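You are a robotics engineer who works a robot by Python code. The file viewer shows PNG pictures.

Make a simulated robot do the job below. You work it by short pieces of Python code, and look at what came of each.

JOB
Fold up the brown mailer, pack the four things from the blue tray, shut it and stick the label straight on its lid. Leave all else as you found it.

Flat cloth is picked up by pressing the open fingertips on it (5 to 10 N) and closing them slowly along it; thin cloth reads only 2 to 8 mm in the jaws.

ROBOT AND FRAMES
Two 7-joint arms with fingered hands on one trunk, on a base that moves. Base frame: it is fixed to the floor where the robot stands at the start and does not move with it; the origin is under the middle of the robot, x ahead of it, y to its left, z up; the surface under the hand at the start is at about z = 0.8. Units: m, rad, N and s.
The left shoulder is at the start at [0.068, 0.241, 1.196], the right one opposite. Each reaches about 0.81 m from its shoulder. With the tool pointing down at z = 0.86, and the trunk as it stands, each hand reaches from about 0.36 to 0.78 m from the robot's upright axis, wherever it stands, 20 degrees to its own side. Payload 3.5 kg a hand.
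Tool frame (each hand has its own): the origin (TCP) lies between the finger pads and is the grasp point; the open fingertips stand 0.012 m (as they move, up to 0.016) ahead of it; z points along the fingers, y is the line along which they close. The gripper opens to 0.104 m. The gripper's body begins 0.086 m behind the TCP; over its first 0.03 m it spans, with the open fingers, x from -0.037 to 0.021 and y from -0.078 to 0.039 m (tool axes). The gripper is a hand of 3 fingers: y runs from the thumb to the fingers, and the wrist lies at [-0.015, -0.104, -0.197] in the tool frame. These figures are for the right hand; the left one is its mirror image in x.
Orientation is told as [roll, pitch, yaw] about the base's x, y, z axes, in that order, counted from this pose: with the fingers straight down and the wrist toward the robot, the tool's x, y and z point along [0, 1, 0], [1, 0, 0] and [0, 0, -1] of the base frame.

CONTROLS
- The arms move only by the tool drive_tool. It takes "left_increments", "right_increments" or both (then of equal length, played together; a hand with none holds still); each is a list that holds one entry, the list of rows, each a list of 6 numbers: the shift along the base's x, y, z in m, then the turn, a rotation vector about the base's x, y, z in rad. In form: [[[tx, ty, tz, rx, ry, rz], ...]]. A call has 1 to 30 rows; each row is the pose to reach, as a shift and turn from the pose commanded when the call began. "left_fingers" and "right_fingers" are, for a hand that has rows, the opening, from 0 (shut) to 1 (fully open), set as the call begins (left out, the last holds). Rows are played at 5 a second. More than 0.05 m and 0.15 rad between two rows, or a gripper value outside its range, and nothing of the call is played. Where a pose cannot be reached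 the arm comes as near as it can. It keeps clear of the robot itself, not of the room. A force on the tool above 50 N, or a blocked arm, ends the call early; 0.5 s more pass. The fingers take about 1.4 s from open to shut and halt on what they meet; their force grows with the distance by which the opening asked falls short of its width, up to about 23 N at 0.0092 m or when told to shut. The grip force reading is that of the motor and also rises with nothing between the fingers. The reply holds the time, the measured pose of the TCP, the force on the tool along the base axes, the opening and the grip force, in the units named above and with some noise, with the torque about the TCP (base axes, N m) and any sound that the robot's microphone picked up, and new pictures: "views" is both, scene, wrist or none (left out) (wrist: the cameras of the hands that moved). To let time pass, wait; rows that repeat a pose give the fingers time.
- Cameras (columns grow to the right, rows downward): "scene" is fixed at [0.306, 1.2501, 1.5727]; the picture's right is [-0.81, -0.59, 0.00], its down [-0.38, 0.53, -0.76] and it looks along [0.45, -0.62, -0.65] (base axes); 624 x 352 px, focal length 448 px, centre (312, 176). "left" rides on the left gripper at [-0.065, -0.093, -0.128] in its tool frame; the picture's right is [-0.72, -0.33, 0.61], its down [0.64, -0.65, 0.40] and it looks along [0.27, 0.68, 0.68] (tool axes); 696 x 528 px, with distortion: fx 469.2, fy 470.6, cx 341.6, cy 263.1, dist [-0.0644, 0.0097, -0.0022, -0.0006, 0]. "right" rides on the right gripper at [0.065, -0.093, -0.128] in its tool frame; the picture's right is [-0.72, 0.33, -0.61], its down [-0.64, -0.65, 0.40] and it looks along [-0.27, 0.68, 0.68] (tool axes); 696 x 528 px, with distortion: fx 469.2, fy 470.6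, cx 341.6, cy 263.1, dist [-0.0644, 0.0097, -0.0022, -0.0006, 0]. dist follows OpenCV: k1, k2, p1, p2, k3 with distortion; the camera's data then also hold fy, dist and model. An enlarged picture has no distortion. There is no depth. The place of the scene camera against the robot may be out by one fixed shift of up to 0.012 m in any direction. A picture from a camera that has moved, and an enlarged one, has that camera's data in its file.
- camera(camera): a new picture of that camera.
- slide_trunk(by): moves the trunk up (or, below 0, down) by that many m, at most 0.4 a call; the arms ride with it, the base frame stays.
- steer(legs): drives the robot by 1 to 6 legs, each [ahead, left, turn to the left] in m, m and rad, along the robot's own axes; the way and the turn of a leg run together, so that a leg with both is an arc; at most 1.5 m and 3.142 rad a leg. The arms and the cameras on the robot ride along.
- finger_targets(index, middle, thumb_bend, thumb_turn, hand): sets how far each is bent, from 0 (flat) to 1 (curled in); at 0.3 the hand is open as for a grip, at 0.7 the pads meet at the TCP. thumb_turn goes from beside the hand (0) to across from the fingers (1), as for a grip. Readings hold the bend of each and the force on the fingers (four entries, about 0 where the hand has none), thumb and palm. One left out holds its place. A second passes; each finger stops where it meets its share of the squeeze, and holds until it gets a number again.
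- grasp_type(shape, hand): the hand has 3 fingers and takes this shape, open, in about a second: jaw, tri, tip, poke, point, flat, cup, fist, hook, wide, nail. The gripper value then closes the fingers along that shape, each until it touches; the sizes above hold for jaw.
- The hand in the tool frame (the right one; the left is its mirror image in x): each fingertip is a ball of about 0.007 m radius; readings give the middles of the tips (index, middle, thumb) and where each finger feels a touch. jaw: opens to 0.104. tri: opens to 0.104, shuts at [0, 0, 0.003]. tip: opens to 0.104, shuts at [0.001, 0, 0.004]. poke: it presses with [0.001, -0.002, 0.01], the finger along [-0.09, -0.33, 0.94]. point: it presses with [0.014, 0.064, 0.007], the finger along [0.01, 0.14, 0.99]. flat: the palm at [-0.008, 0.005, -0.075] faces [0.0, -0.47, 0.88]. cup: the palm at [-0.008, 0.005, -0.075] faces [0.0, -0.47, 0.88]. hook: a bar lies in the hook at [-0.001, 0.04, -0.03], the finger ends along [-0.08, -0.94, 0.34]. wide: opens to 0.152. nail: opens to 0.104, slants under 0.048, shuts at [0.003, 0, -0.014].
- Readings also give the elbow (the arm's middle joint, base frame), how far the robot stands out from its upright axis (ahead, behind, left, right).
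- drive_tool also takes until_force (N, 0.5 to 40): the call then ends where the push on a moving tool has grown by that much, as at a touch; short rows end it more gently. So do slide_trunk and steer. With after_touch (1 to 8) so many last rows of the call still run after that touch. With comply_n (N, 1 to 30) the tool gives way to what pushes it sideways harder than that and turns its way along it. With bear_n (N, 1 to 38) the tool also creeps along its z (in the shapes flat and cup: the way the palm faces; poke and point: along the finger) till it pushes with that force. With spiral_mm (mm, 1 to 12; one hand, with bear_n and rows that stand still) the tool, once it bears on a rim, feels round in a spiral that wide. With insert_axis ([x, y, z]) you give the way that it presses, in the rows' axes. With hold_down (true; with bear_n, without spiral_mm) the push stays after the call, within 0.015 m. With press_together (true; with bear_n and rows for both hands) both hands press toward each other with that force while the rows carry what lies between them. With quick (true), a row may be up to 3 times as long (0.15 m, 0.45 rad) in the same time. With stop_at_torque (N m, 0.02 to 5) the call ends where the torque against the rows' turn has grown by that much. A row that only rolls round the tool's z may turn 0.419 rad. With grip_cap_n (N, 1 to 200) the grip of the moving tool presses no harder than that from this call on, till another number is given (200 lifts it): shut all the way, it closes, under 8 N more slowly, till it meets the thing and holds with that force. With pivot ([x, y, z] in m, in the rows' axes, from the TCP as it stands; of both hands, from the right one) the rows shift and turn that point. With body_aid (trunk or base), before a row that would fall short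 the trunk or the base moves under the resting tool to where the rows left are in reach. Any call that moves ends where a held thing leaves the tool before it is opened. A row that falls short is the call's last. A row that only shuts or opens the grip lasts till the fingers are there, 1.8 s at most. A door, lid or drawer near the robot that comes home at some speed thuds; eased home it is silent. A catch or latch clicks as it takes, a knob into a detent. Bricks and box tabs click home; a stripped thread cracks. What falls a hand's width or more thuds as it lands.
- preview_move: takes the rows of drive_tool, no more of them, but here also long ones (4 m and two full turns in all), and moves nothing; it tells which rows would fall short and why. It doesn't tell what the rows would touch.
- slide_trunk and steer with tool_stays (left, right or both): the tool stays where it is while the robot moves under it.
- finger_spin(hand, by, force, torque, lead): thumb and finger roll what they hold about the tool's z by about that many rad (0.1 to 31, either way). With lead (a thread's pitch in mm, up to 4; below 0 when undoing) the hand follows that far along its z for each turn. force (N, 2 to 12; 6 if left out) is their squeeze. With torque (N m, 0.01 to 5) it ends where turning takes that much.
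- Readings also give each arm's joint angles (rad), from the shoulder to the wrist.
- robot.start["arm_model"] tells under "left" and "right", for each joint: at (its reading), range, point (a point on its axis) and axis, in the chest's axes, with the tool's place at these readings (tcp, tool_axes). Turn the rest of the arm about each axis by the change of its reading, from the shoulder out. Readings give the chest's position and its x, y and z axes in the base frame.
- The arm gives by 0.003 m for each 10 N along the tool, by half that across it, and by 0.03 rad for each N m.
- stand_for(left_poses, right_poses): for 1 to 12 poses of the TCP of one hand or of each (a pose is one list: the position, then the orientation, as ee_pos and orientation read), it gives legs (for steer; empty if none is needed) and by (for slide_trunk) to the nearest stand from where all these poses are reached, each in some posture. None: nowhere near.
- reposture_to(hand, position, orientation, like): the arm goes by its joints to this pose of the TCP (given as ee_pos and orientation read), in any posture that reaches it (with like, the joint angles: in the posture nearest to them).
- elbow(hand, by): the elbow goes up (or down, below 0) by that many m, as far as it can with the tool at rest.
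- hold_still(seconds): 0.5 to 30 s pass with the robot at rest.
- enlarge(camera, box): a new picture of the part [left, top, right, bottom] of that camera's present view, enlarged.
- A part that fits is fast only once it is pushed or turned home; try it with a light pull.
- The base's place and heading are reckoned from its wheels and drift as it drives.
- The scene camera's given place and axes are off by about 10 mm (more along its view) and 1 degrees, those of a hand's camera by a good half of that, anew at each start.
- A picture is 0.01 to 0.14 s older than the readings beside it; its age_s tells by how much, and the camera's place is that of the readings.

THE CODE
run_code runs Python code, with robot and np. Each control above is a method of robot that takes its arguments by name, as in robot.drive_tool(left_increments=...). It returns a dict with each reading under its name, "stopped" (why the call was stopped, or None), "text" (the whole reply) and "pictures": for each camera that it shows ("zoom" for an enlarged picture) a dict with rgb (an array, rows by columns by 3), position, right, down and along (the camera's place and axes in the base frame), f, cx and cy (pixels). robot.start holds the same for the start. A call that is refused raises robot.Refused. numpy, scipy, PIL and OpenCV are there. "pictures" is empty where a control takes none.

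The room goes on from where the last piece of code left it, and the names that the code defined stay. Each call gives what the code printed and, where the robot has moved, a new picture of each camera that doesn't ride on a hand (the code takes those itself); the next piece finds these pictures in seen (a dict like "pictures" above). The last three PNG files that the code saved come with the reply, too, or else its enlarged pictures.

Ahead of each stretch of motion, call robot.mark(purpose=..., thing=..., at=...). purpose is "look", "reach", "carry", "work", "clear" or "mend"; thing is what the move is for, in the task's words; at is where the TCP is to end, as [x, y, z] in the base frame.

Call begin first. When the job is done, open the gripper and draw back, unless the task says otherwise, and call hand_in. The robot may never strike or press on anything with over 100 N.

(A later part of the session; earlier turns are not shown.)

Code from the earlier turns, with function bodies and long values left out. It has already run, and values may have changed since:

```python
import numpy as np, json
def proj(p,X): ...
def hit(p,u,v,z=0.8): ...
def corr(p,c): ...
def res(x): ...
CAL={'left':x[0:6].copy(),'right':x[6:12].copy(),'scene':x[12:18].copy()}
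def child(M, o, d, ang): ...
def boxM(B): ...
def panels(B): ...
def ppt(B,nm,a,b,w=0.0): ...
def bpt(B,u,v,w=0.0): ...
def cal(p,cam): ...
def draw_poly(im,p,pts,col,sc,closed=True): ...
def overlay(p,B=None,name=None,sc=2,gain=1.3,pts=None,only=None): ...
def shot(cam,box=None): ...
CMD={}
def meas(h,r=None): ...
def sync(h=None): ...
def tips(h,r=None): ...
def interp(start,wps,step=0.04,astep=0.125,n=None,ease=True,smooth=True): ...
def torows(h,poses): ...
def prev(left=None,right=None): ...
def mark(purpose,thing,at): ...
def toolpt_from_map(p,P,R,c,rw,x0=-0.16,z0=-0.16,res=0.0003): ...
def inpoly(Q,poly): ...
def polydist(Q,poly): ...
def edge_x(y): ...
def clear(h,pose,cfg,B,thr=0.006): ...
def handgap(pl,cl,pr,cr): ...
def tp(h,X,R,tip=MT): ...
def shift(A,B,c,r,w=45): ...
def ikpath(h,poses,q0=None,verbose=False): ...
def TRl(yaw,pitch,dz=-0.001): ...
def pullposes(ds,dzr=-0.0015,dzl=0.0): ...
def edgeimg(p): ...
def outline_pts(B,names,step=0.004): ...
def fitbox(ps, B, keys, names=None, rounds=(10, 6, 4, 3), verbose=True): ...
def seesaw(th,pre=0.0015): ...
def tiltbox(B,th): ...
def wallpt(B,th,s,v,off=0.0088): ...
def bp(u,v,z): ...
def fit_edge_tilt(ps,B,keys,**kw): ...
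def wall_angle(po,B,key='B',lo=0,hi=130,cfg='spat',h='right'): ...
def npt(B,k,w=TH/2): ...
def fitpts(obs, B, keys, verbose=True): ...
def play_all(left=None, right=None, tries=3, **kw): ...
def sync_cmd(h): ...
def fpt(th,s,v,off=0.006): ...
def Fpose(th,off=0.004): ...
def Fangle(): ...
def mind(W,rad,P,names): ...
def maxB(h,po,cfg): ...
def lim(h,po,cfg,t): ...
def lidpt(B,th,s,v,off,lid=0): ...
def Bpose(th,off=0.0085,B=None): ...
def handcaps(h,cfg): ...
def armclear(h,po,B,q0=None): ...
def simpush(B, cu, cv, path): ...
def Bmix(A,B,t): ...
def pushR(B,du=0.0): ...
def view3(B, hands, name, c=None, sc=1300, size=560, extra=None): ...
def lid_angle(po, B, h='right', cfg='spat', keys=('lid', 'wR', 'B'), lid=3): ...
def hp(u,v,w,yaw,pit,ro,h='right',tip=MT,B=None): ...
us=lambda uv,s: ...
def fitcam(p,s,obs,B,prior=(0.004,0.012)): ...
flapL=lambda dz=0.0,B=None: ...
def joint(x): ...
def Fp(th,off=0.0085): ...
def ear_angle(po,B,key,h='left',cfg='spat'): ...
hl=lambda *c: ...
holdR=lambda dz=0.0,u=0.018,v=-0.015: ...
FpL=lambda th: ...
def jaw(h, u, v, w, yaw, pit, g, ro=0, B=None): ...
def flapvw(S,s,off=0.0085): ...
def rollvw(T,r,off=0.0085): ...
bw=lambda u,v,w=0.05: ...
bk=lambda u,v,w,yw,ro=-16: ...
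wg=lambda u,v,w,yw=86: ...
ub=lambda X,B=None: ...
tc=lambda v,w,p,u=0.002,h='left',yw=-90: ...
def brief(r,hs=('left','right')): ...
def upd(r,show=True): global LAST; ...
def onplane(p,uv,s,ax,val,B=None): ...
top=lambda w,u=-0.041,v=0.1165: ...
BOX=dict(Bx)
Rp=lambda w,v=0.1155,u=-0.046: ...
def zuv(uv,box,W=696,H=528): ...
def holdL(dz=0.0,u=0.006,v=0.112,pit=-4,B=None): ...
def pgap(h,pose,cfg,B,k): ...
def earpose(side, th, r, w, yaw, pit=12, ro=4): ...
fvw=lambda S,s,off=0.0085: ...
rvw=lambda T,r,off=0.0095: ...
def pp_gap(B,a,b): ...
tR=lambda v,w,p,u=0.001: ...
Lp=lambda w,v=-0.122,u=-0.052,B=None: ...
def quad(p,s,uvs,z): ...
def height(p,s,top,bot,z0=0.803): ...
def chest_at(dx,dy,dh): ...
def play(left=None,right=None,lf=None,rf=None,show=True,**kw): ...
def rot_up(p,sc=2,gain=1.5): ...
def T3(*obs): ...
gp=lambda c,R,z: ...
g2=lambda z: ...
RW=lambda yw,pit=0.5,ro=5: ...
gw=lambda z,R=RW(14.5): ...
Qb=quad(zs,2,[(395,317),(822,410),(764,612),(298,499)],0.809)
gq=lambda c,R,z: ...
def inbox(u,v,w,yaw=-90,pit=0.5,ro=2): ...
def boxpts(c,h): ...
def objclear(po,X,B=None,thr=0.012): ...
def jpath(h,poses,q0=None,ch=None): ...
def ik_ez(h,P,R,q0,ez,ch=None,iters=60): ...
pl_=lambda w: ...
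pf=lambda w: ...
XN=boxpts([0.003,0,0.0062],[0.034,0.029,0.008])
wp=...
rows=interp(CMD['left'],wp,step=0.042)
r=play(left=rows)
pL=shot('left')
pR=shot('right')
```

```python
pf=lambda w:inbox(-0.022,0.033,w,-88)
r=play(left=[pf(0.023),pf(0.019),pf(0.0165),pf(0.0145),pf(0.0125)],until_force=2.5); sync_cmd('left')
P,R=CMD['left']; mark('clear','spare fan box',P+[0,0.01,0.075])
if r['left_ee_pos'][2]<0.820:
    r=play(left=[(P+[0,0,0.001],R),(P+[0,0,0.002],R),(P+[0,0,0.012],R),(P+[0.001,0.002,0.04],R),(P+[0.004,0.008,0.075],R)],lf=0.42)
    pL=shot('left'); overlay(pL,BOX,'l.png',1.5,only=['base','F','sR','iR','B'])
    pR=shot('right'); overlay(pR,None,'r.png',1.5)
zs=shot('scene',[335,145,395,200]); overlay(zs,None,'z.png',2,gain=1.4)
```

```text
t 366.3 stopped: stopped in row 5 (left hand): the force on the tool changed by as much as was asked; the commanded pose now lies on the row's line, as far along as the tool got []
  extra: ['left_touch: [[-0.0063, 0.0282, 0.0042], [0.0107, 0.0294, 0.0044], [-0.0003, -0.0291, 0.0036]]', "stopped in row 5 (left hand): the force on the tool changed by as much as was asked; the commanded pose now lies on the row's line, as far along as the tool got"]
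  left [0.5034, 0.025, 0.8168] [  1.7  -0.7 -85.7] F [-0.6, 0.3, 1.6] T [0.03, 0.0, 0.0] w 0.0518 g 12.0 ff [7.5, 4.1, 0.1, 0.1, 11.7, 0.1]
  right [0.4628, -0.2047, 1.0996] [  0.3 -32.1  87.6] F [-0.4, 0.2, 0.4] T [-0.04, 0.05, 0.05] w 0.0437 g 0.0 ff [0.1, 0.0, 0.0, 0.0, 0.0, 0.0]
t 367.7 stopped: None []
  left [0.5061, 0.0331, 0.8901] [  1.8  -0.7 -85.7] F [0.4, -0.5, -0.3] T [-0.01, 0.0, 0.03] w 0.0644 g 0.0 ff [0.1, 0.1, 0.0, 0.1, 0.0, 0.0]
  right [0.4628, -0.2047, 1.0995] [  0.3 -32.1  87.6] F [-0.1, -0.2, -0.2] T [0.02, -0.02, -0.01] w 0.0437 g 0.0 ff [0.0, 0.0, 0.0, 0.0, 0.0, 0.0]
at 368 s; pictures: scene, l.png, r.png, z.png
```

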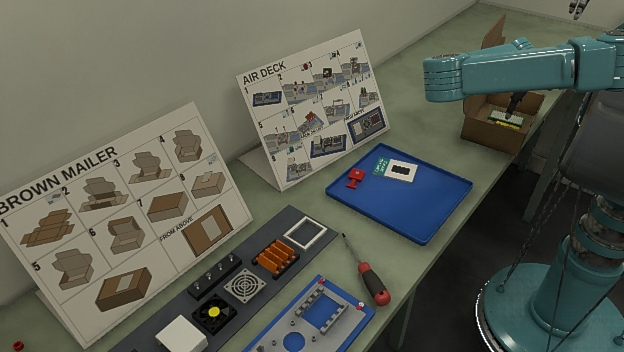

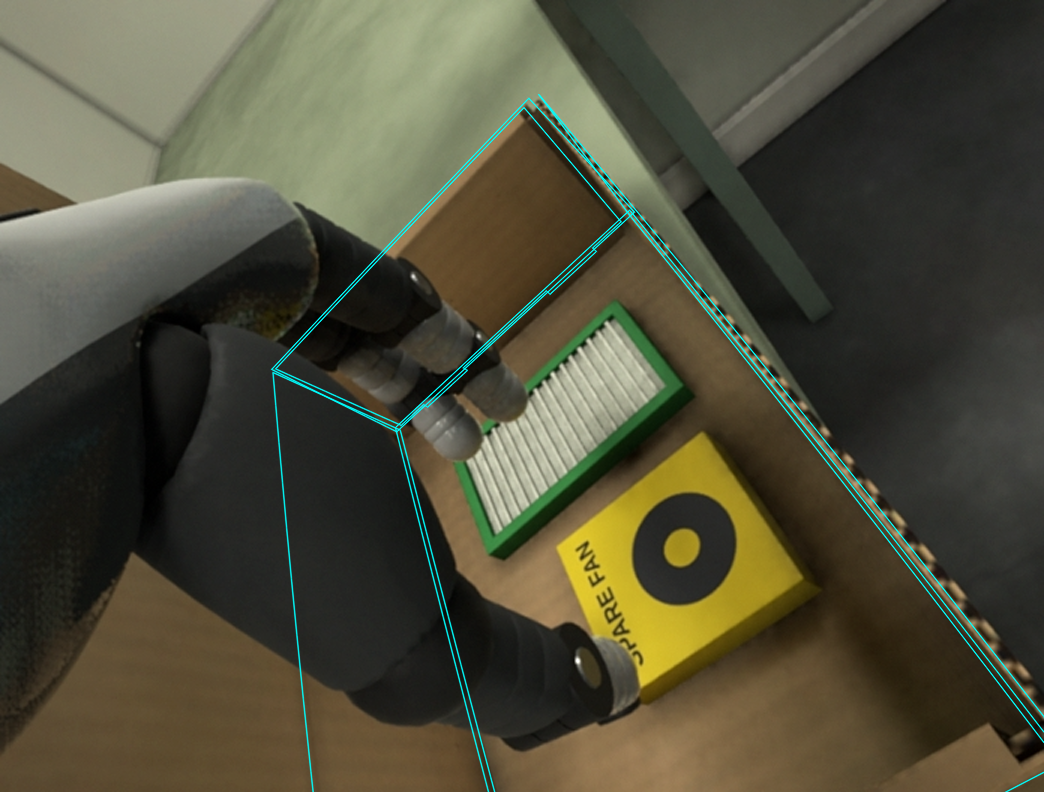

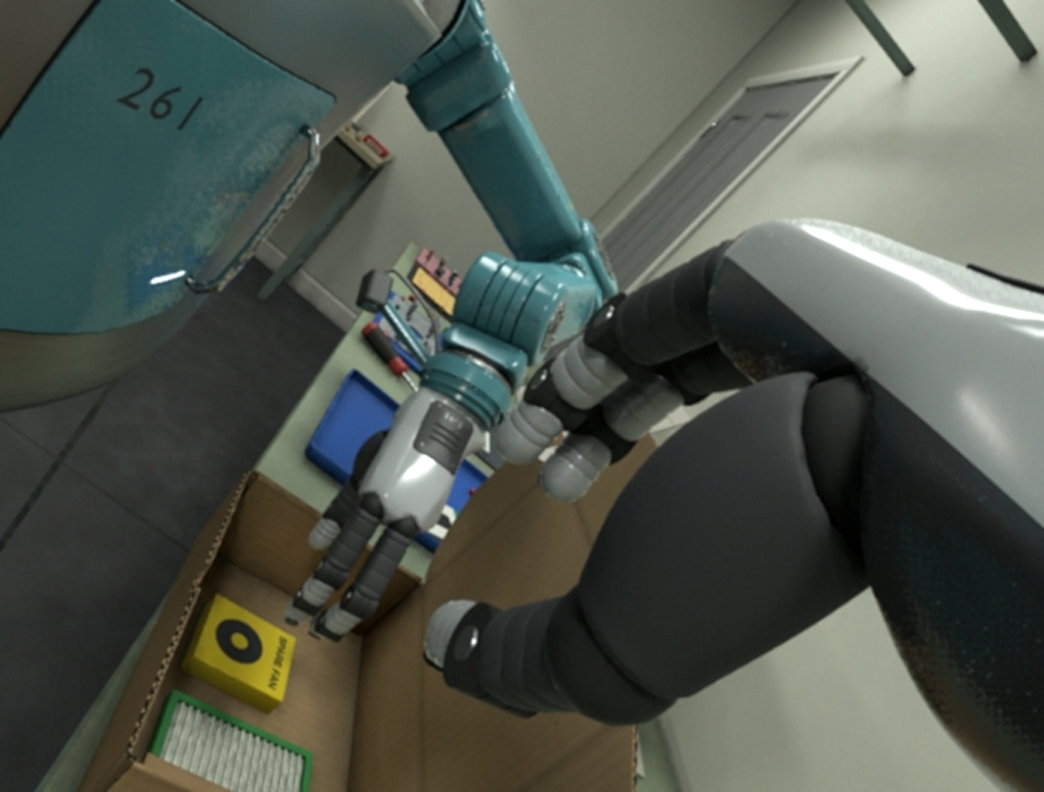

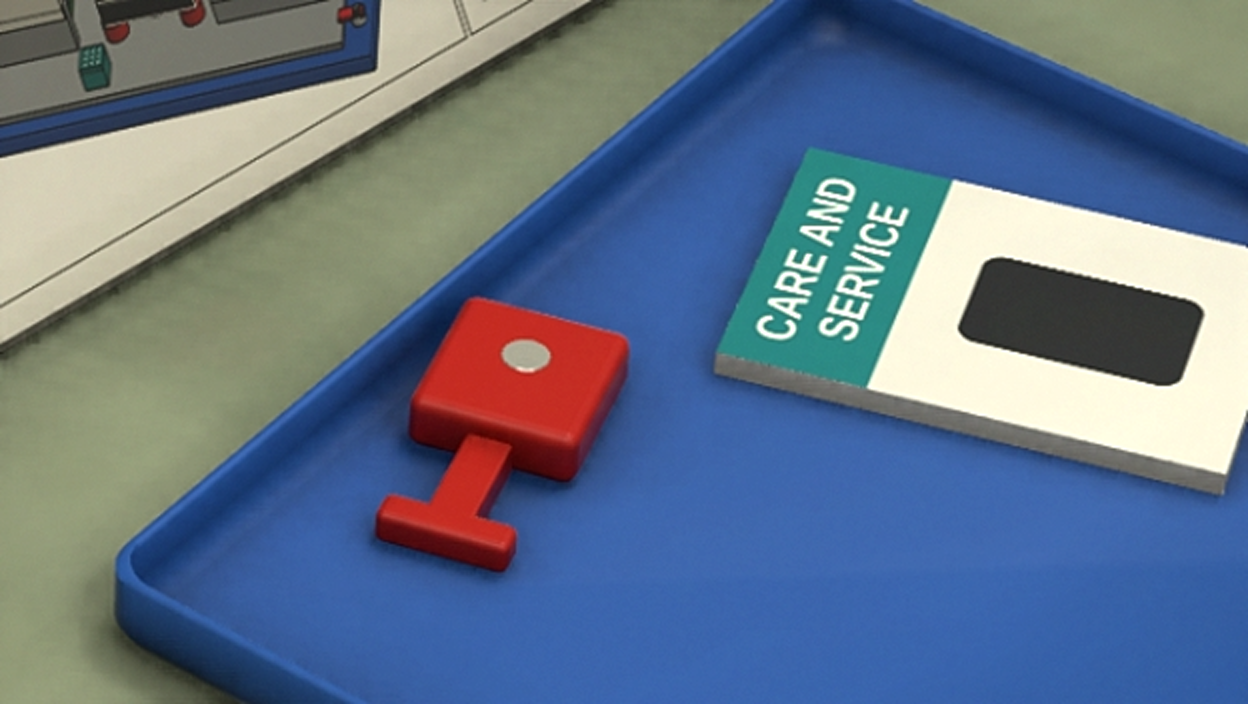

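```python
Kb=quad(zs,2,[(470,294),(632,335),(576,442),(408,400)],0.8145)
Kt=quad(zs,2,[(386,493),(519,527),(506,553),(373,518)],0.8115)
print(np.round(Kb,4),np.round(Kt,4))
print('floor corners',np.round([hit(zs,*us(uv,2),0.8033) for uv in [(572,484),(410,440),(505,574),(376,541)]],4))
print('rim inner top',np.round([hit(zs,*us(uv,2),0.815) for uv in [(300,415),(480,265),(700,88)]],4))
Qb=quad(shot('scene',[365,145,435,195]),2,[(0,0),(1,0),(1,1),(0,1)],0.809) if False else Qb
OFF=np.array([0.004,-0.0075,0])
a=(Kb[0]+Kb[1])/2; b=(Kt[2]+Kt[3])/2; print('ends',a,b,np.linalg.norm((a-b)[:2]),np.rad2deg(np.arctan2(*(a-b)[[1,0]])))
yk=np.rad2deg(np.arctan2(*(a-b)[[1,0]])); RK=RW(yk,0.5,2)
cK=(a+b)/2+OFF-RK[:,0]*0.002
for pm in (-8,-16):
    wp=[inbox(-0.008,0.085,0.112,-88,11),(np.array([0.545,0.20,0.902]),RW(-85,8,2)),(np.array([0.61,0.31,0.885]),RW(-80,pm,2)),(np.array([0.69,0.42,0.866]),RW(-76,pm,2)),gq(cK+[-0.004,-0.004,0],RW(yk,-3,2),0.848),gq(cK,RK,0.834)]
    rows=interp(CMD['left'],wp,step=0.042); print(len(rows)); jpath('left',rows[1::2]+[gq(cK,RK,0.816)])
prev(left=rows+[gq(cK,RK,0.816)])
```

```text
c [0.7475 0.4613 0.8145] sides [0.0351, 0.0367, 0.0356, 0.0372] dirs [-165.8, 103.7, 15.0, -77.0]
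c [0.7355 0.5079 0.8115] sides [0.0278, 0.0084, 0.0278, 0.0081] dirs [-165.1, 104.5, 14.5, -75.2]
[[0.7687 0.4476 0.8145]
 [0.7347 0.439  0.8145]
 [0.726  0.4746 0.8145]
 [0.7604 0.4838 0.8145]] [[0.75   0.5075 0.8115]
 [0.7231 0.5004 0.8115]
 [0.721  0.5085 0.8115]
 [0.7479 0.5154 0.8115]]
floor corners [[0.726  0.4747 0.8033]
 [0.7599 0.4828 0.8033]
 [0.7223 0.5058 0.8033]
 [0.7484 0.5129 0.8033]]
rim inner top [[0.7751 0.5013 0.815 ]
 [0.7719 0.4389 0.815 ]
 [0.7666 0.3589 0.815 ]]
ends [0.7517 0.4433 0.8145] [0.7344 0.5119 0.8115] 0.07074689863426274 -75.85049996068597
15
[0.515 0.076 0.913] [ 1.33  1.1  -1.66  2.48  0.75 -0.67  0.47] 0.0 0.03 elbow [0.54 0.49 1.13] d 0.243
[0.531 0.15  0.908] [ 1.39  1.39 -1.75  2.49  1.05 -0.52  0.07] 0.0 0.03 elbow [0.49 0.55 1.17] d 0.242
[0.555 0.224 0.899] [ 1.41  1.59 -1.76  2.4   1.48 -0.55 -0.44] 0.0 0.11 elbow [0.44 0.58 1.18] d 0.265
[0.596 0.289 0.888] [ 1.42  1.63 -1.69  2.24  1.6  -0.74 -0.58] 0.0 0.27 elbow [0.43 0.58 1.19] d 0.305
[0.639 0.353 0.878] [ 1.4   1.64 -1.66  2.01  1.78 -0.8  -0.83] 0.0 0.5 elbow [0.42 0.59 1.19] d 0.359
[0.685 0.414 0.867] [ 1.39  1.6  -1.66  1.71  2.   -0.86 -1.13] 0.0 0.8 elbow [0.43 0.58 1.19] d 0.424
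[0.74  0.465 0.848] [ 1.32  1.45 -1.65  1.24  2.35 -0.97 -1.56] 0.0 0.51 elbow [0.47 0.56 1.17] d 0.506
[0.744 0.469 0.816] [ 1.16  1.37 -1.58  1.08  2.53 -0.98 -1.75] 0.0 0.33 elbow [0.48 0.55 1.15] d 0.527
16
[0.515 0.075 0.913] [ 1.33  1.09 -1.66  2.48  0.75 -0.68  0.47] 0.0 0.03 elbow [0.54 0.49 1.13] d 0.244
[0.53  0.147 0.908] [ 1.38  1.38 -1.74  2.49  1.03 -0.53  0.09] 0.0 0.03 elbow [0.49 0.55 1.16] d 0.242
[0.552 0.217 0.9  ] [ 1.41  1.57 -1.75  2.41  1.44 -0.56 -0.38] 0.0 0.1 elbow [0.44 0.58 1.18] d 0.261
[0.585 0.273 0.891] [ 1.44  1.57 -1.68  2.3   1.49 -0.8  -0.41] 0.0 0.21 elbow [0.44 0.58 1.19] d 0.290
[0.624 0.331 0.882] [ 1.43  1.56 -1.64  2.12  1.54 -0.94 -0.53] 0.0 0.39 elbow [0.44 0.58 1.19] d 0.333
[0.668 0.393 0.872] [ 1.41  1.58 -1.63  1.86  1.72 -0.94 -0.82] 0.0 0.65 elbow [0.44 0.58 1.19] d 0.392
[0.719 0.447 0.859] [ 1.36  1.51 -1.63  1.48  2.08 -0.94 -1.27] 0.0 0.78 elbow [0.46 0.57 1.18] d 0.468
[0.744 0.469 0.834] [ 1.21  1.41 -1.59  1.13  2.49 -0.99 -1.7 ] 0.0 0.37 elbow [0.48 0.55 1.16] d 0.521
[0.744 0.469 0.816] [ 1.11  1.37 -1.52  1.08  2.51 -0.98 -1.74] 0.0 0.35 elbow [0.48 0.55 1.15] d 0.527
every row is in reach
left fingertips at the last pose, as now bent (base frame): [[0.748, 0.431, 0.812], [0.765, 0.435, 0.813], [0.736, 0.509, 0.813]]
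at 368 s; pictures: scene
```

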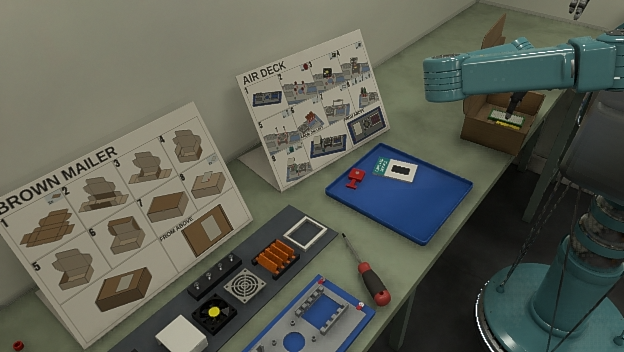

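```python
wp=[inbox(-0.002,0.085,0.110,-88,13),(np.array([0.548,0.20,0.902]),RW(-85,9,2)),(np.array([0.61,0.31,0.885]),RW(-80,-7,2)),(np.array([0.69,0.42,0.866]),RW(-76,-7,2)),gq(cK+[-0.004,-0.004,0],RW(yk,-2,2),0.848),gq(cK,RK,0.832)]
rows=interp(CMD['left'],wp,step=0.042); print(ikpath('left',rows),[c for po in rows for c in clear('left',po,0.8,BOX,0.010)],[armclear('left',po,BOX)[1] for po in rows[:4]])
mark('reach','red key',gq(cK,RK,0.816)[0])
r=play(left=rows,lf=0.55,grip_cap_n=200); print(r['left_joint angles'],r['left_elbow']); print(np.round(tips('left'),4))
pL=shot('left'); overlay(pL,None,'l.png',1.5,pts=list(Kb+OFF)+list(Kt+OFF))
zs=shot('scene',[335,145,395,200]); overlay(zs,None,'z.png',2,pts=list(tips('left')-OFF))
```

```text
('err 0.0000 margin 0.05 elbow z 1.120', array([ 1.13,  1.4 , -1.5 ,  1.12,  2.47, -1.  , -1.7 ])) [] [(np.float64(0.067), 'flap'), (np.float64(0.075), 'wL'), (np.float64(0.084), 'wL'), (np.float64(0.102), 'wL')]
t 371.2 stopped: None []
  left [0.7444, 0.4714, 0.8324] [  2.2  -0.4 -76. ] F [0.2, -0.1, 0.3] T [-0.02, 0.01, -0.01] w 0.0847 g 0.1 ff [0.0, 0.0, 0.0, 0.0, 0.0, 0.0]
  right [0.4627, -0.2047, 1.0998] [  0.2 -32.1  87.6] F [-0.7, -0.6, -0.7] T [0.01, 0.02, 0.0] w 0.0437 g 0.0 ff [0.0, 0.1, 0.0, 0.0, 0.0, 0.0]
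[1.412, 1.4, -1.855, 1.122, 2.573, -0.969, -1.752] [0.4842, 0.5523, 1.166]
[[0.7504 0.4235 0.8283]
 [0.7672 0.427  0.8288]
 [0.7329 0.5205 0.829 ]]
at 371 s; pictures: scene, l.png, z.png
```

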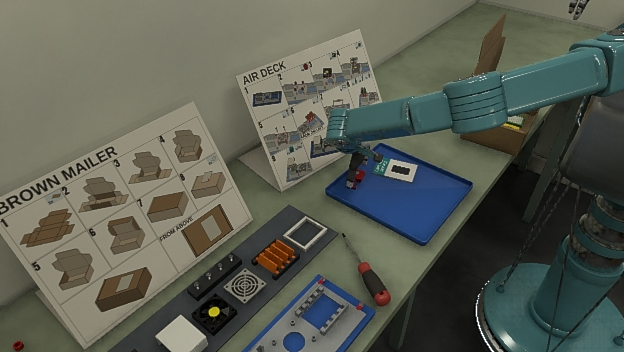

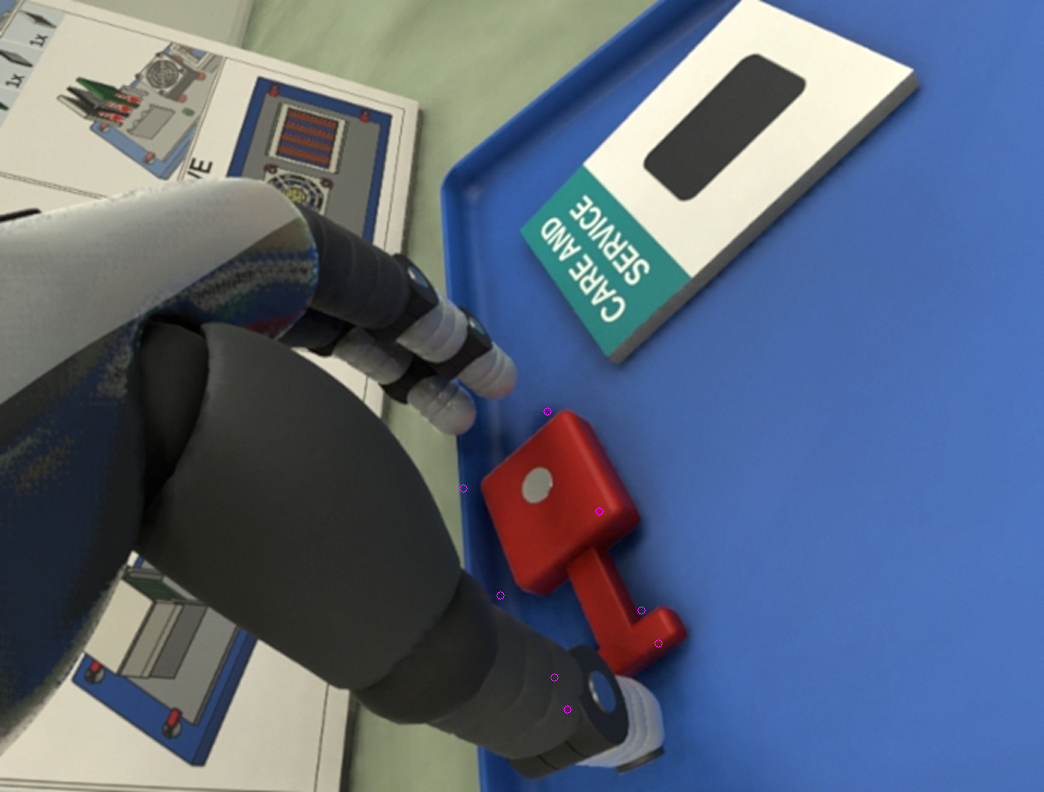

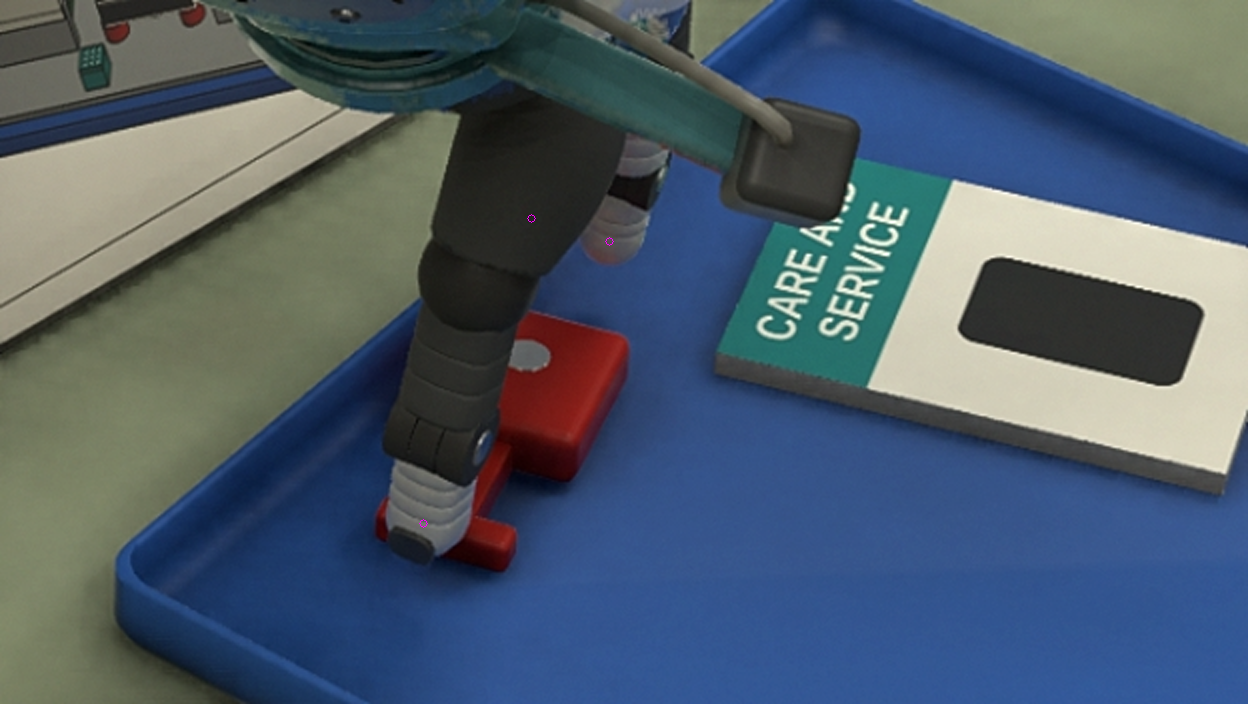

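```python
zl=shot('left',[250,180,500,528]); overlay(zl,None,'l.png',2,gain=1.1,pts=list(tips('left'))+list(Kb+OFF))
print(CAL)
print([np.round(proj(zl,t)[0]*2) for t in tips('left')],[round(float(0.007*zl['f']*2/proj(zl,t)[1]),1) for t in tips('left')])
print('rim by left',np.round([hit(pL,*us(uv,1.5),0.815) for uv in [(452,300),(461,450),(484,760)]],4))
print('key by left',np.round([hit(pL,*us(uv,1.5),0.8145) for uv in [(481,484),(566,407)]],4))
QbL=quad(pL,1.5,[(521,230),(745,-2),(914,69),(609,355)],0.809)
```

```text
{'left': array([ 0.0006,  0.001 ,  0.0024, -0.    ,  0.0011, -0.0061]), 'right': array([-0.0055, -0.0052, -0.0072, -0.0172, -0.0028,  0.0114]), 'scene': array([ 0.0023,  0.0046, -0.0002,  0.0048, -0.013 , -0.0075])}
[array([532., 235.]), array([449., 306.]), array([776., 939.])] [48.7, 47.4, 73.1]
rim by left [[0.7677 0.3659 0.815 ]
 [0.7715 0.4274 0.815 ]
 [0.7756 0.5138 0.815 ]]
key by left [[0.7659 0.4419 0.8145]
 [0.7327 0.4334 0.8145]]
c [0.6777 0.3718 0.809 ] sides [0.1033, 0.0736, 0.1045, 0.0736] dirs [-165.0, 105.8, 15.0, -75.1]
at 371 s; pictures: l.png
```

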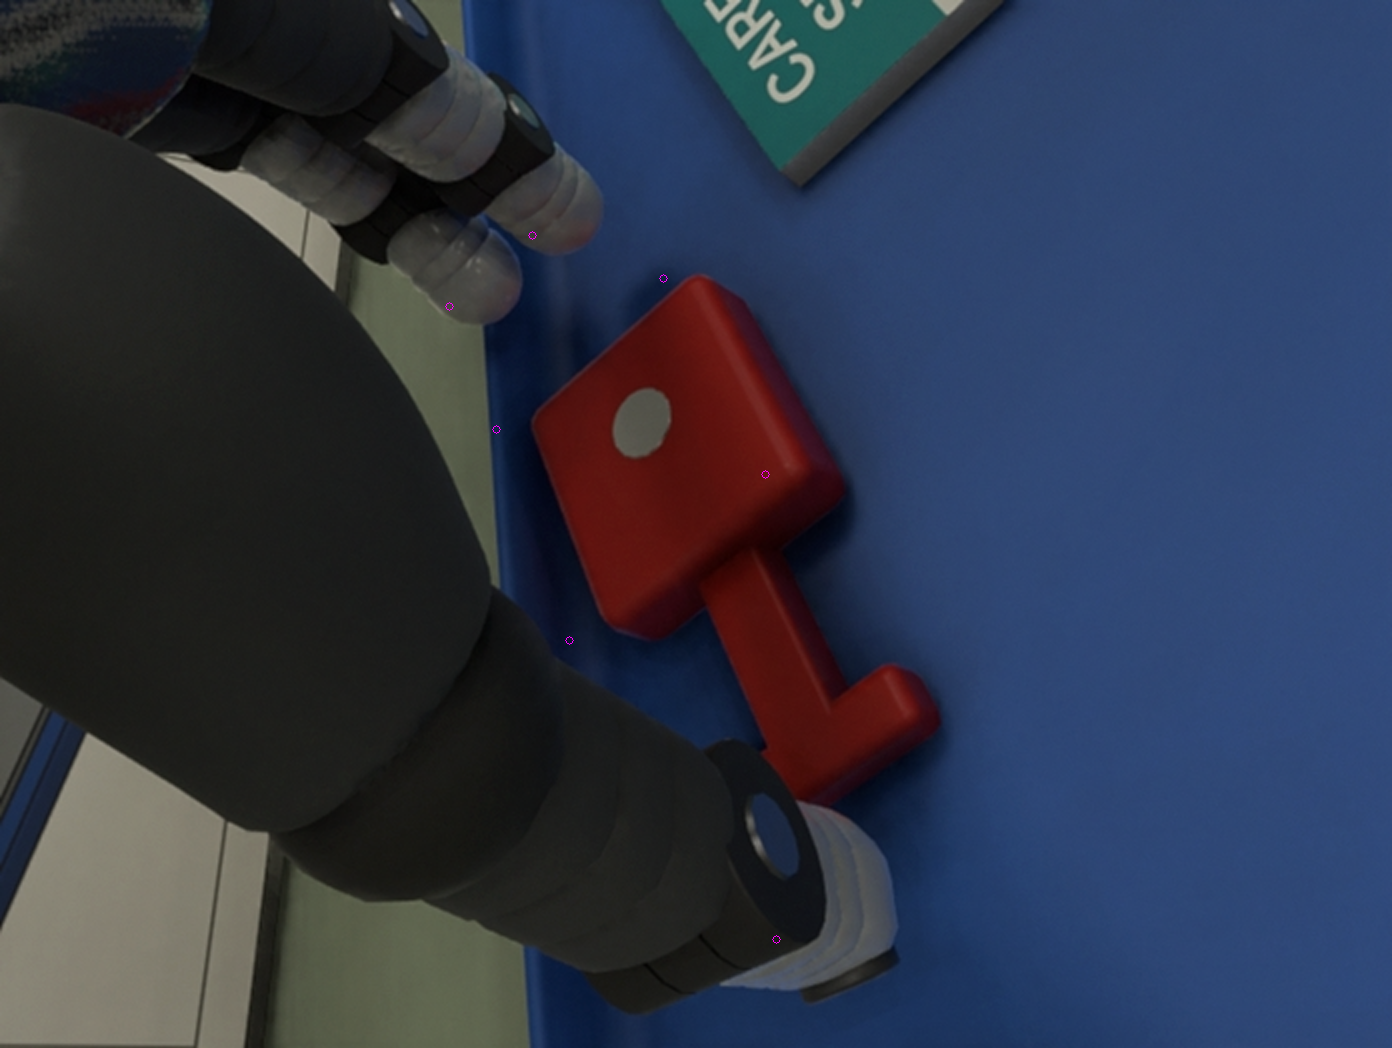

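```python
from scipy.optimize import least_squares
obsL=[(zl['raw'],2,tips('left')[0],(557,208)),(zl['raw'],2,tips('left')[1],(474,277)),(zl['raw'],2,tips('left')[2],(823,915))]
c0=CAL['left'].copy()
def res(c):
    o=[]
    for raw,s,X,uv in obsL:
        p=corr(raw,c); o+=list((proj(p,X)[0]-np.array(us(uv,s)))/2.0)
    return np.r_[o,(c-c0)/np.array(SIG)]
print('try')
SIG=[0.004]*6
so=least_squares(res,c0); print(np.round(so.x,4),np.round(so.fun,2))
```

```text
try
[-0.0032  0.0049  0.0057 -0.001   0.0009 -0.0059] [ 0.34 -0.37 -0.15  0.72 -0.21 -0.13 -0.94  0.97  0.83 -0.24 -0.07  0.06]
at 371 s; pictures: none, as the robot has not moved
```

```python
CAL['left']=so.x.copy()
pL=shot('left')
rimL=np.array([hit(pL,*us(uv,1.5),0.815) for uv in [(452,300),(461,450),(484,760)]]); print('rim',np.round(rimL,4))
kL=np.array([hit(pL,*us(uv,1.5),0.8145) for uv in [(481,484),(566,407)]]); print('key',np.round(kL,4),np.round(Kb[:2]+OFF,4))
QbL=quad(pL,1.5,[(521,230),(745,-2),(914,69),(609,355)],0.809)
d=(kL.mean(0)-(Kb[:2]+OFF).mean(0))/2; print(d)
cK=cK+[min(d[0],0)-0.001,d[1],0]
r=play(left=[gq(cK,RK,z) for z in (0.826,0.820,0.8172)],show=False)
mark('work','red key',CMD['left'][0])
r=play(left=[gq(cK,RK,0.8166)]*5,lf=0.38,grip_cap_n=12,bear_n=2); print(np.round(tips('left'),4),r['left_fingertips']); sync_cmd('left')
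P,R=CMD['left']; mark('carry','red key',bpt(BOX,0.035,0.03,0.016))
if r['left_gripper_width']>0.06 and r['left_grip_force']>5:
    r=play(left=[(P+[-0.15*dz,0,dz],R) for dz in (0.003,0.009,0.019,0.032)]); print(r['left_fingertips'],r['left_joint angles'],r['left_elbow'])
pL=shot('left'); overlay(pL,None,'l.png',1.5)
zs=shot('scene',[335,140,395,195]); overlay(zs,None,'z.png',2)
```

```text
rim [[0.773  0.3683 0.815 ]
 [0.7767 0.4291 0.815 ]
 [0.7808 0.5147 0.815 ]]
key [[0.7712 0.4435 0.8145]
 [0.7383 0.4351 0.8145]] [[0.7727 0.4401 0.8145]
 [0.7387 0.4315 0.8145]]
c [0.6839 0.3741 0.809 ] sides [0.1023, 0.0729, 0.1035, 0.0729] dirs [-165.1, 105.8, 15.0, -75.1]
[-0.0005  0.0017  0.    ]
t 374.2 stopped: None [('left_mean force', [0.13, 0.07, 2.9]), ('right_mean force', [-0.17, -0.18, 0.02])]
  extra: ['left_touch: [[-0.0059, 0.034, 0.0033], [0.011, 0.0344, 0.0038], [-0.0001, -0.0337, 0.0038]]']
  left [0.7432, 0.4713, 0.8161] [  2.3  -0.3 -76. ] F [0.4, 0.3, 2.9] T [0.1, 0.05, -0.03] w 0.0644 g 12.3 ff [7.0, 4.2, 0.0, 0.0, 11.2, 0.0]
  right [0.4626, -0.2049, 1.0996] [  0.2 -32.1  87.6] F [0.5, -0.3, 0.3] T [-0.03, 0.02, 0.01] w 0.0437 g 0.0 ff [0.1, 0.0, 0.0, 0.0, 0.0, 0.0]
[[0.7468 0.4319 0.8115]
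 [0.7625 0.4362 0.813 ]
 [0.7327 0.5089 0.8135]] [[-0.0062, 0.0391, 0.0046], [0.0101, 0.0387, 0.0037], [-0.0012, -0.039, 0.0024]]
t 375.5 stopped: None []
  left [0.7388, 0.473, 0.848] [  2.2  -0.3 -76. ] F [0.7, 0.0, -0.4] T [-0.01, -0.01, -0.01] w 0.0531 g 0.0 ff [0.0, 0.0, 0.0, 0.0, 0.0, 0.1]
  right [0.4628, -0.2047, 1.0996] [  0.3 -32.1  87.6] F [-0.1, -0.2, -0.5] T [0.01, 0.0, -0.02] w 0.0437 g 0.1 ff [0.0, 0.0, 0.1, 0.0, 0.0, 0.0]
[[-0.0058, 0.0326, 0.0043], [0.0111, 0.0338, 0.0036], [-0.001, -0.0337, 0.0037]] [1.431, 1.454, -1.817, 1.192, 2.505, -0.979, -1.693] [0.4718, 0.5613, 1.1724]
at 376 s; pictures: scene, l.png, z.png
```

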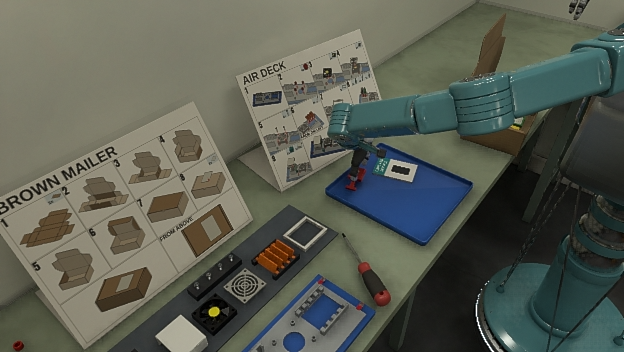

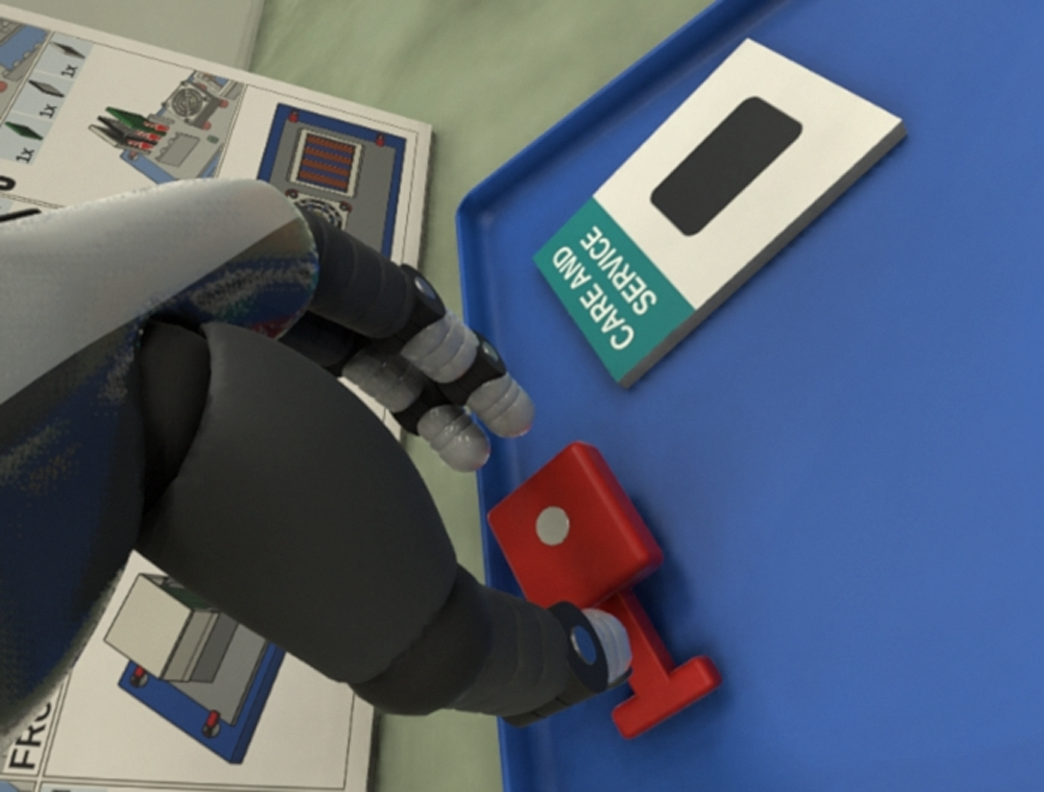

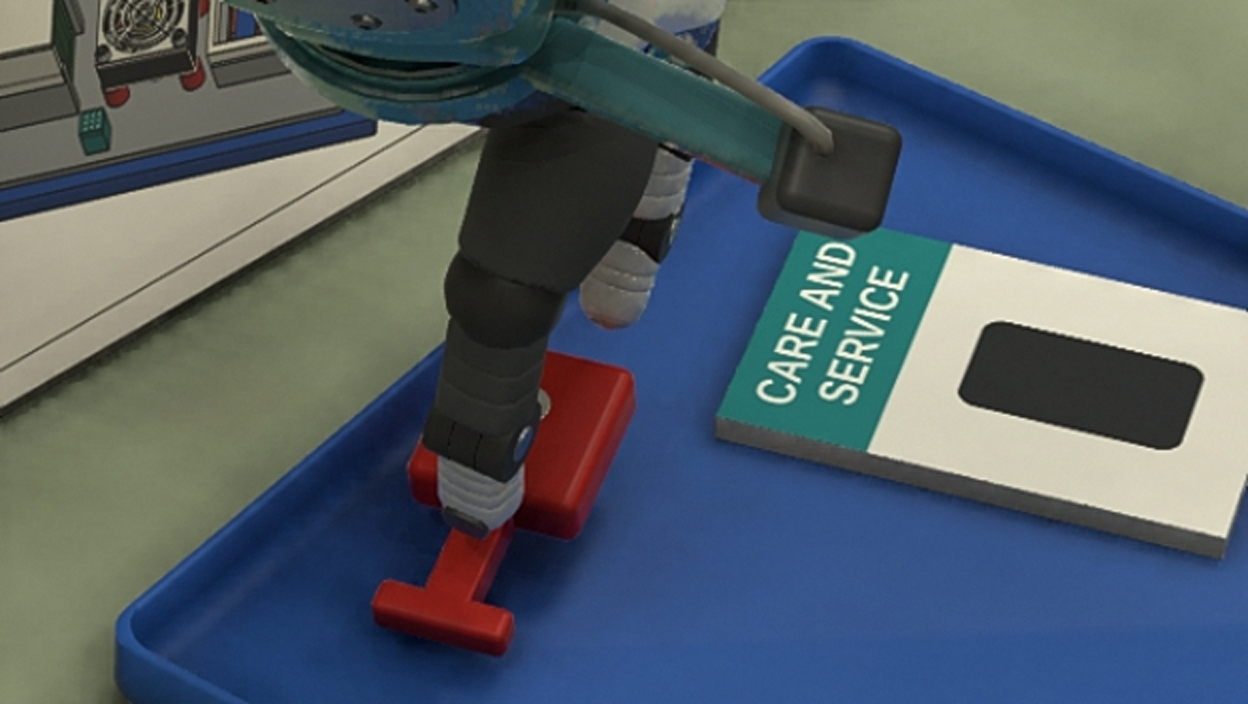

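```python
print(r['text'])
pL=shot('left'); overlay(pL,None,'l.png',1.5)
zs=shot('scene',[335,140,395,195]); overlay(zs,None,'z.png',2)
zl=shot('left',[300,270,520,510]); overlay(zl,None,'a.png',1.5,gain=1.3)
```

```text
t: 375.5
left_ee_pos: [0.7388, 0.473, 0.848]
left_orientation: [0.038, -0.005, -1.327]
left_contact_force: [0.7, 0.0, -0.4]
left_wrist_torque: [-0.01, -0.01, -0.01]
left_gripper_width: 0.0531
left_grip_force: 0.0
left_shape: wide
left_bend: [0.5, 0.49, 0.51, 1.0]
left_finger forces: [0.0, 0.0, 0.0, 0.0, 0.0, 0.1]
left_fingertips: [[-0.0058, 0.0326, 0.0043], [0.0111, 0.0338, 0.0036], [-0.001, -0.0337, 0.0037]]
left_joint angles: [1.431, 1.454, -1.817, 1.192, 2.505, -0.979, -1.693]
left_elbow: [0.4718, 0.5613, 1.1724]
right_ee_pos: [0.4628, -0.2047, 1.0996]
right_orientation: [0.006, -0.56, 1.529]
right_contact_force: [-0.1, -0.2, -0.5]
right_wrist_torque: [0.01, 0.0, -0.02]
right_gripper_width: 0.0437
right_grip_force: 0.1
right_shape: jaw
right_bend: [0.54, 0.54, 0.53, 1.0]
right_finger forces: [0.0, 0.0, 0.1, 0.0, 0.0, 0.0]
right_fingertips: [[0.006, 0.0283, 0.0042], [-0.0121, 0.0276, 0.0038], [-0.0005, -0.0288, 0.0029]]
right_joint angles: [0.974, 0.89, -0.475, 1.775, 2.334, -1.576, -1.004]
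right_elbow: [0.223, -0.4151, 1.081]
left joints allow a turn about the tool's z of: [1.745, -0.698]
trunk travel left (down, up): [-0.293, 0.462]
robot x, y, heading: [0.1642, 0.106, -0.356]
stands out: [0.517, 0.24, 0.698, 0.543]
chest position: [0.211, 0.0844, 1.1986]
chest axes: [[0.9297, -0.3433, -0.1332], [0.3464, 0.9381, 0.0], [0.1249, -0.0461, 0.9911]]
stops so far: 1, the hardest at 51 N
at 376 s; pictures: l.png, z.png, a.png
```

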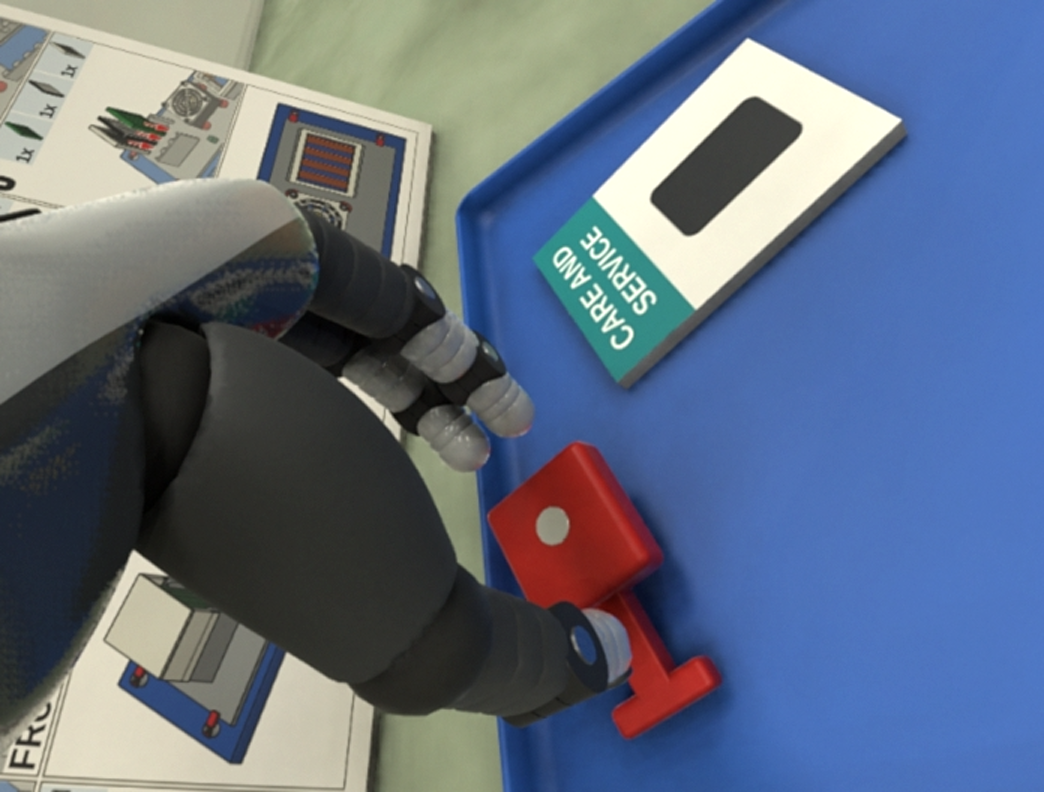

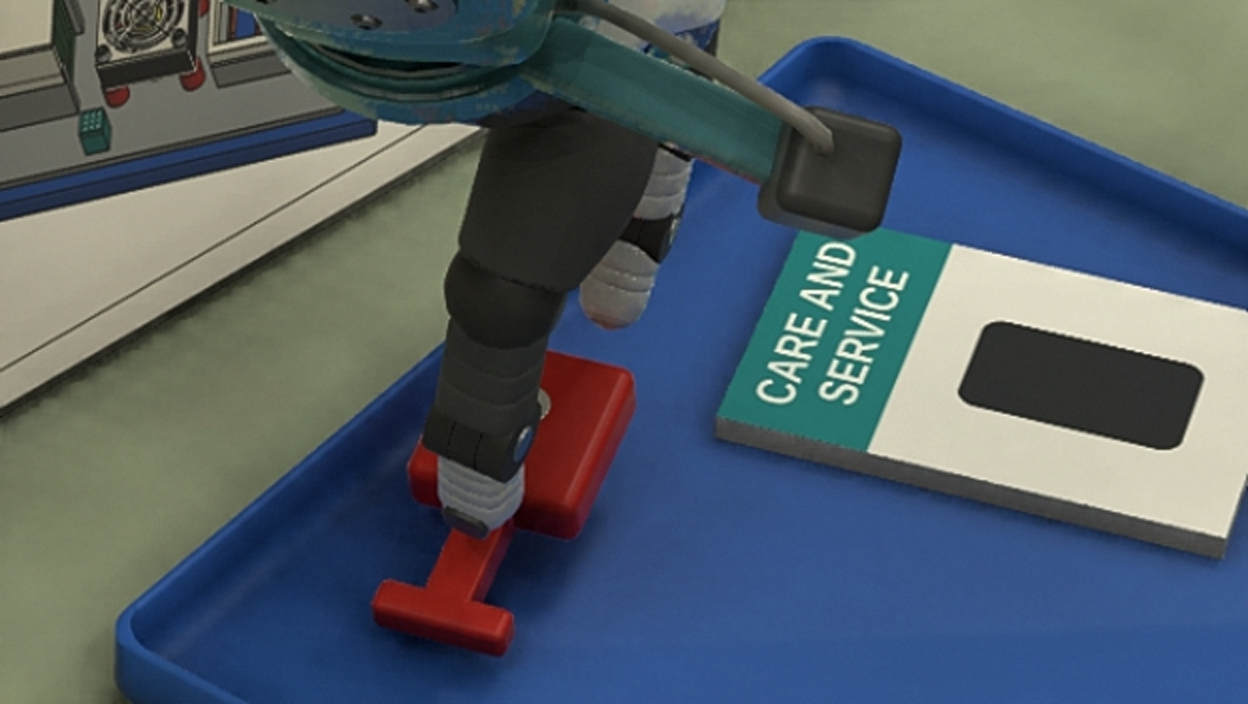

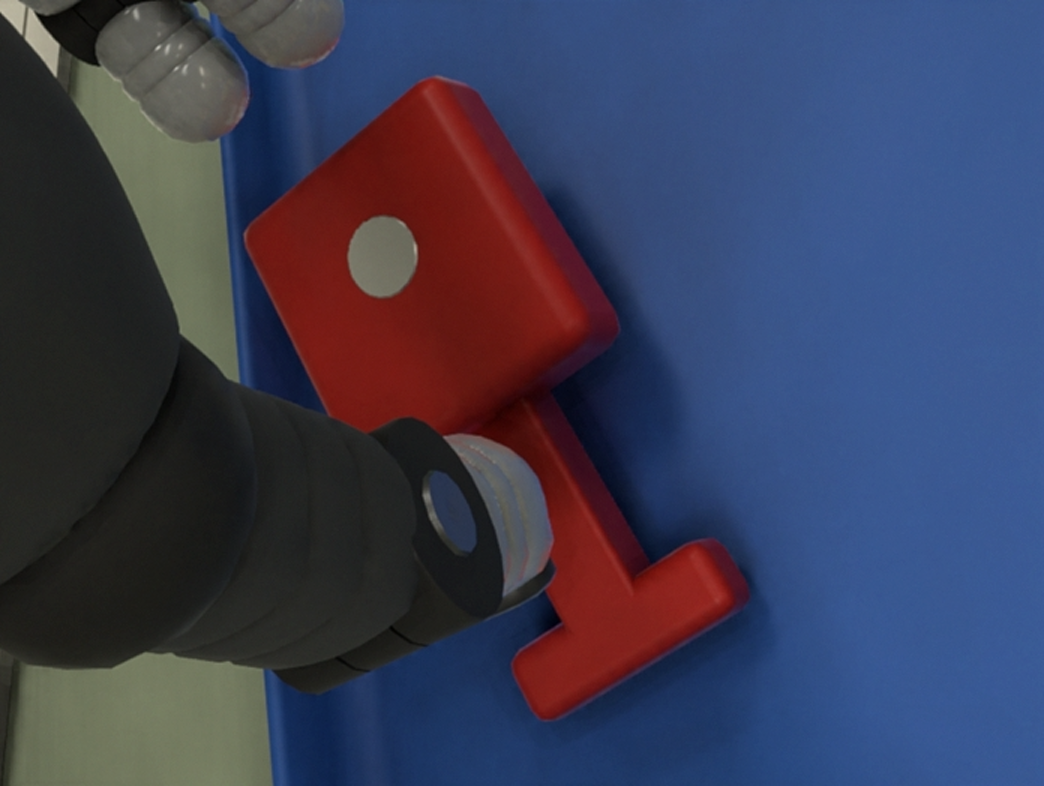

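```python
def sc_off(p):
    q=dict(p); q['position']=p['position']+OFF; return q
zs_=sc_off(zs)
for a,b in [((622,374),(437,92)),((570,497),(580,325)),((505,612),(712,548)),((497,632),(730,598)),((376,603),(545,705))]:
    T3((zs_,2,a),(zl,1.5,b))
r=upd(robot.hold_still(seconds=0.5))
zs2=shot('scene',[335,140,395,195]); overlay(zs2,None,'z.png',2)
zl2=shot('left',[300,270,520,510]); overlay(zl2,None,'a.png',1.5,gain=1.3)
```

```text
[0.7241 0.4625 0.848 ] [0.001 0.001]
[0.7198 0.4883 0.8365] [0.0003 0.0003]
[0.7204 0.5084 0.8201] [0.0007 0.0007]
[0.7199 0.513  0.8189] [0. 0.]
[0.7455 0.5166 0.8154] [0.0001 0.0001]
t 376.0 stopped: None [('left_mean force', [0.13, -0.13, 0.04]), ('right_mean force', [0.15, -0.3, 0.03])]
  left [0.7391, 0.4729, 0.8479] [  2.2  -0.3 -76. ] F [-0.8, -0.2, 0.8] T [0.0, -0.01, 0.02] w 0.0568 g 0.0 ff [0.0, 0.1, 0.0, 0.1, 0.1, 0.0]
  right [0.4628, -0.2047, 1.0996] [  0.3 -32.1  87.6] F [-0.8, -0.1, 0.1] T [0.03, 0.01, 0.0] w 0.0437 g 0.1 ff [0.0, 0.1, 0.0, 0.1, 0.0, 0.0]
at 376 s; pictures: scene, z.png, a.png
```

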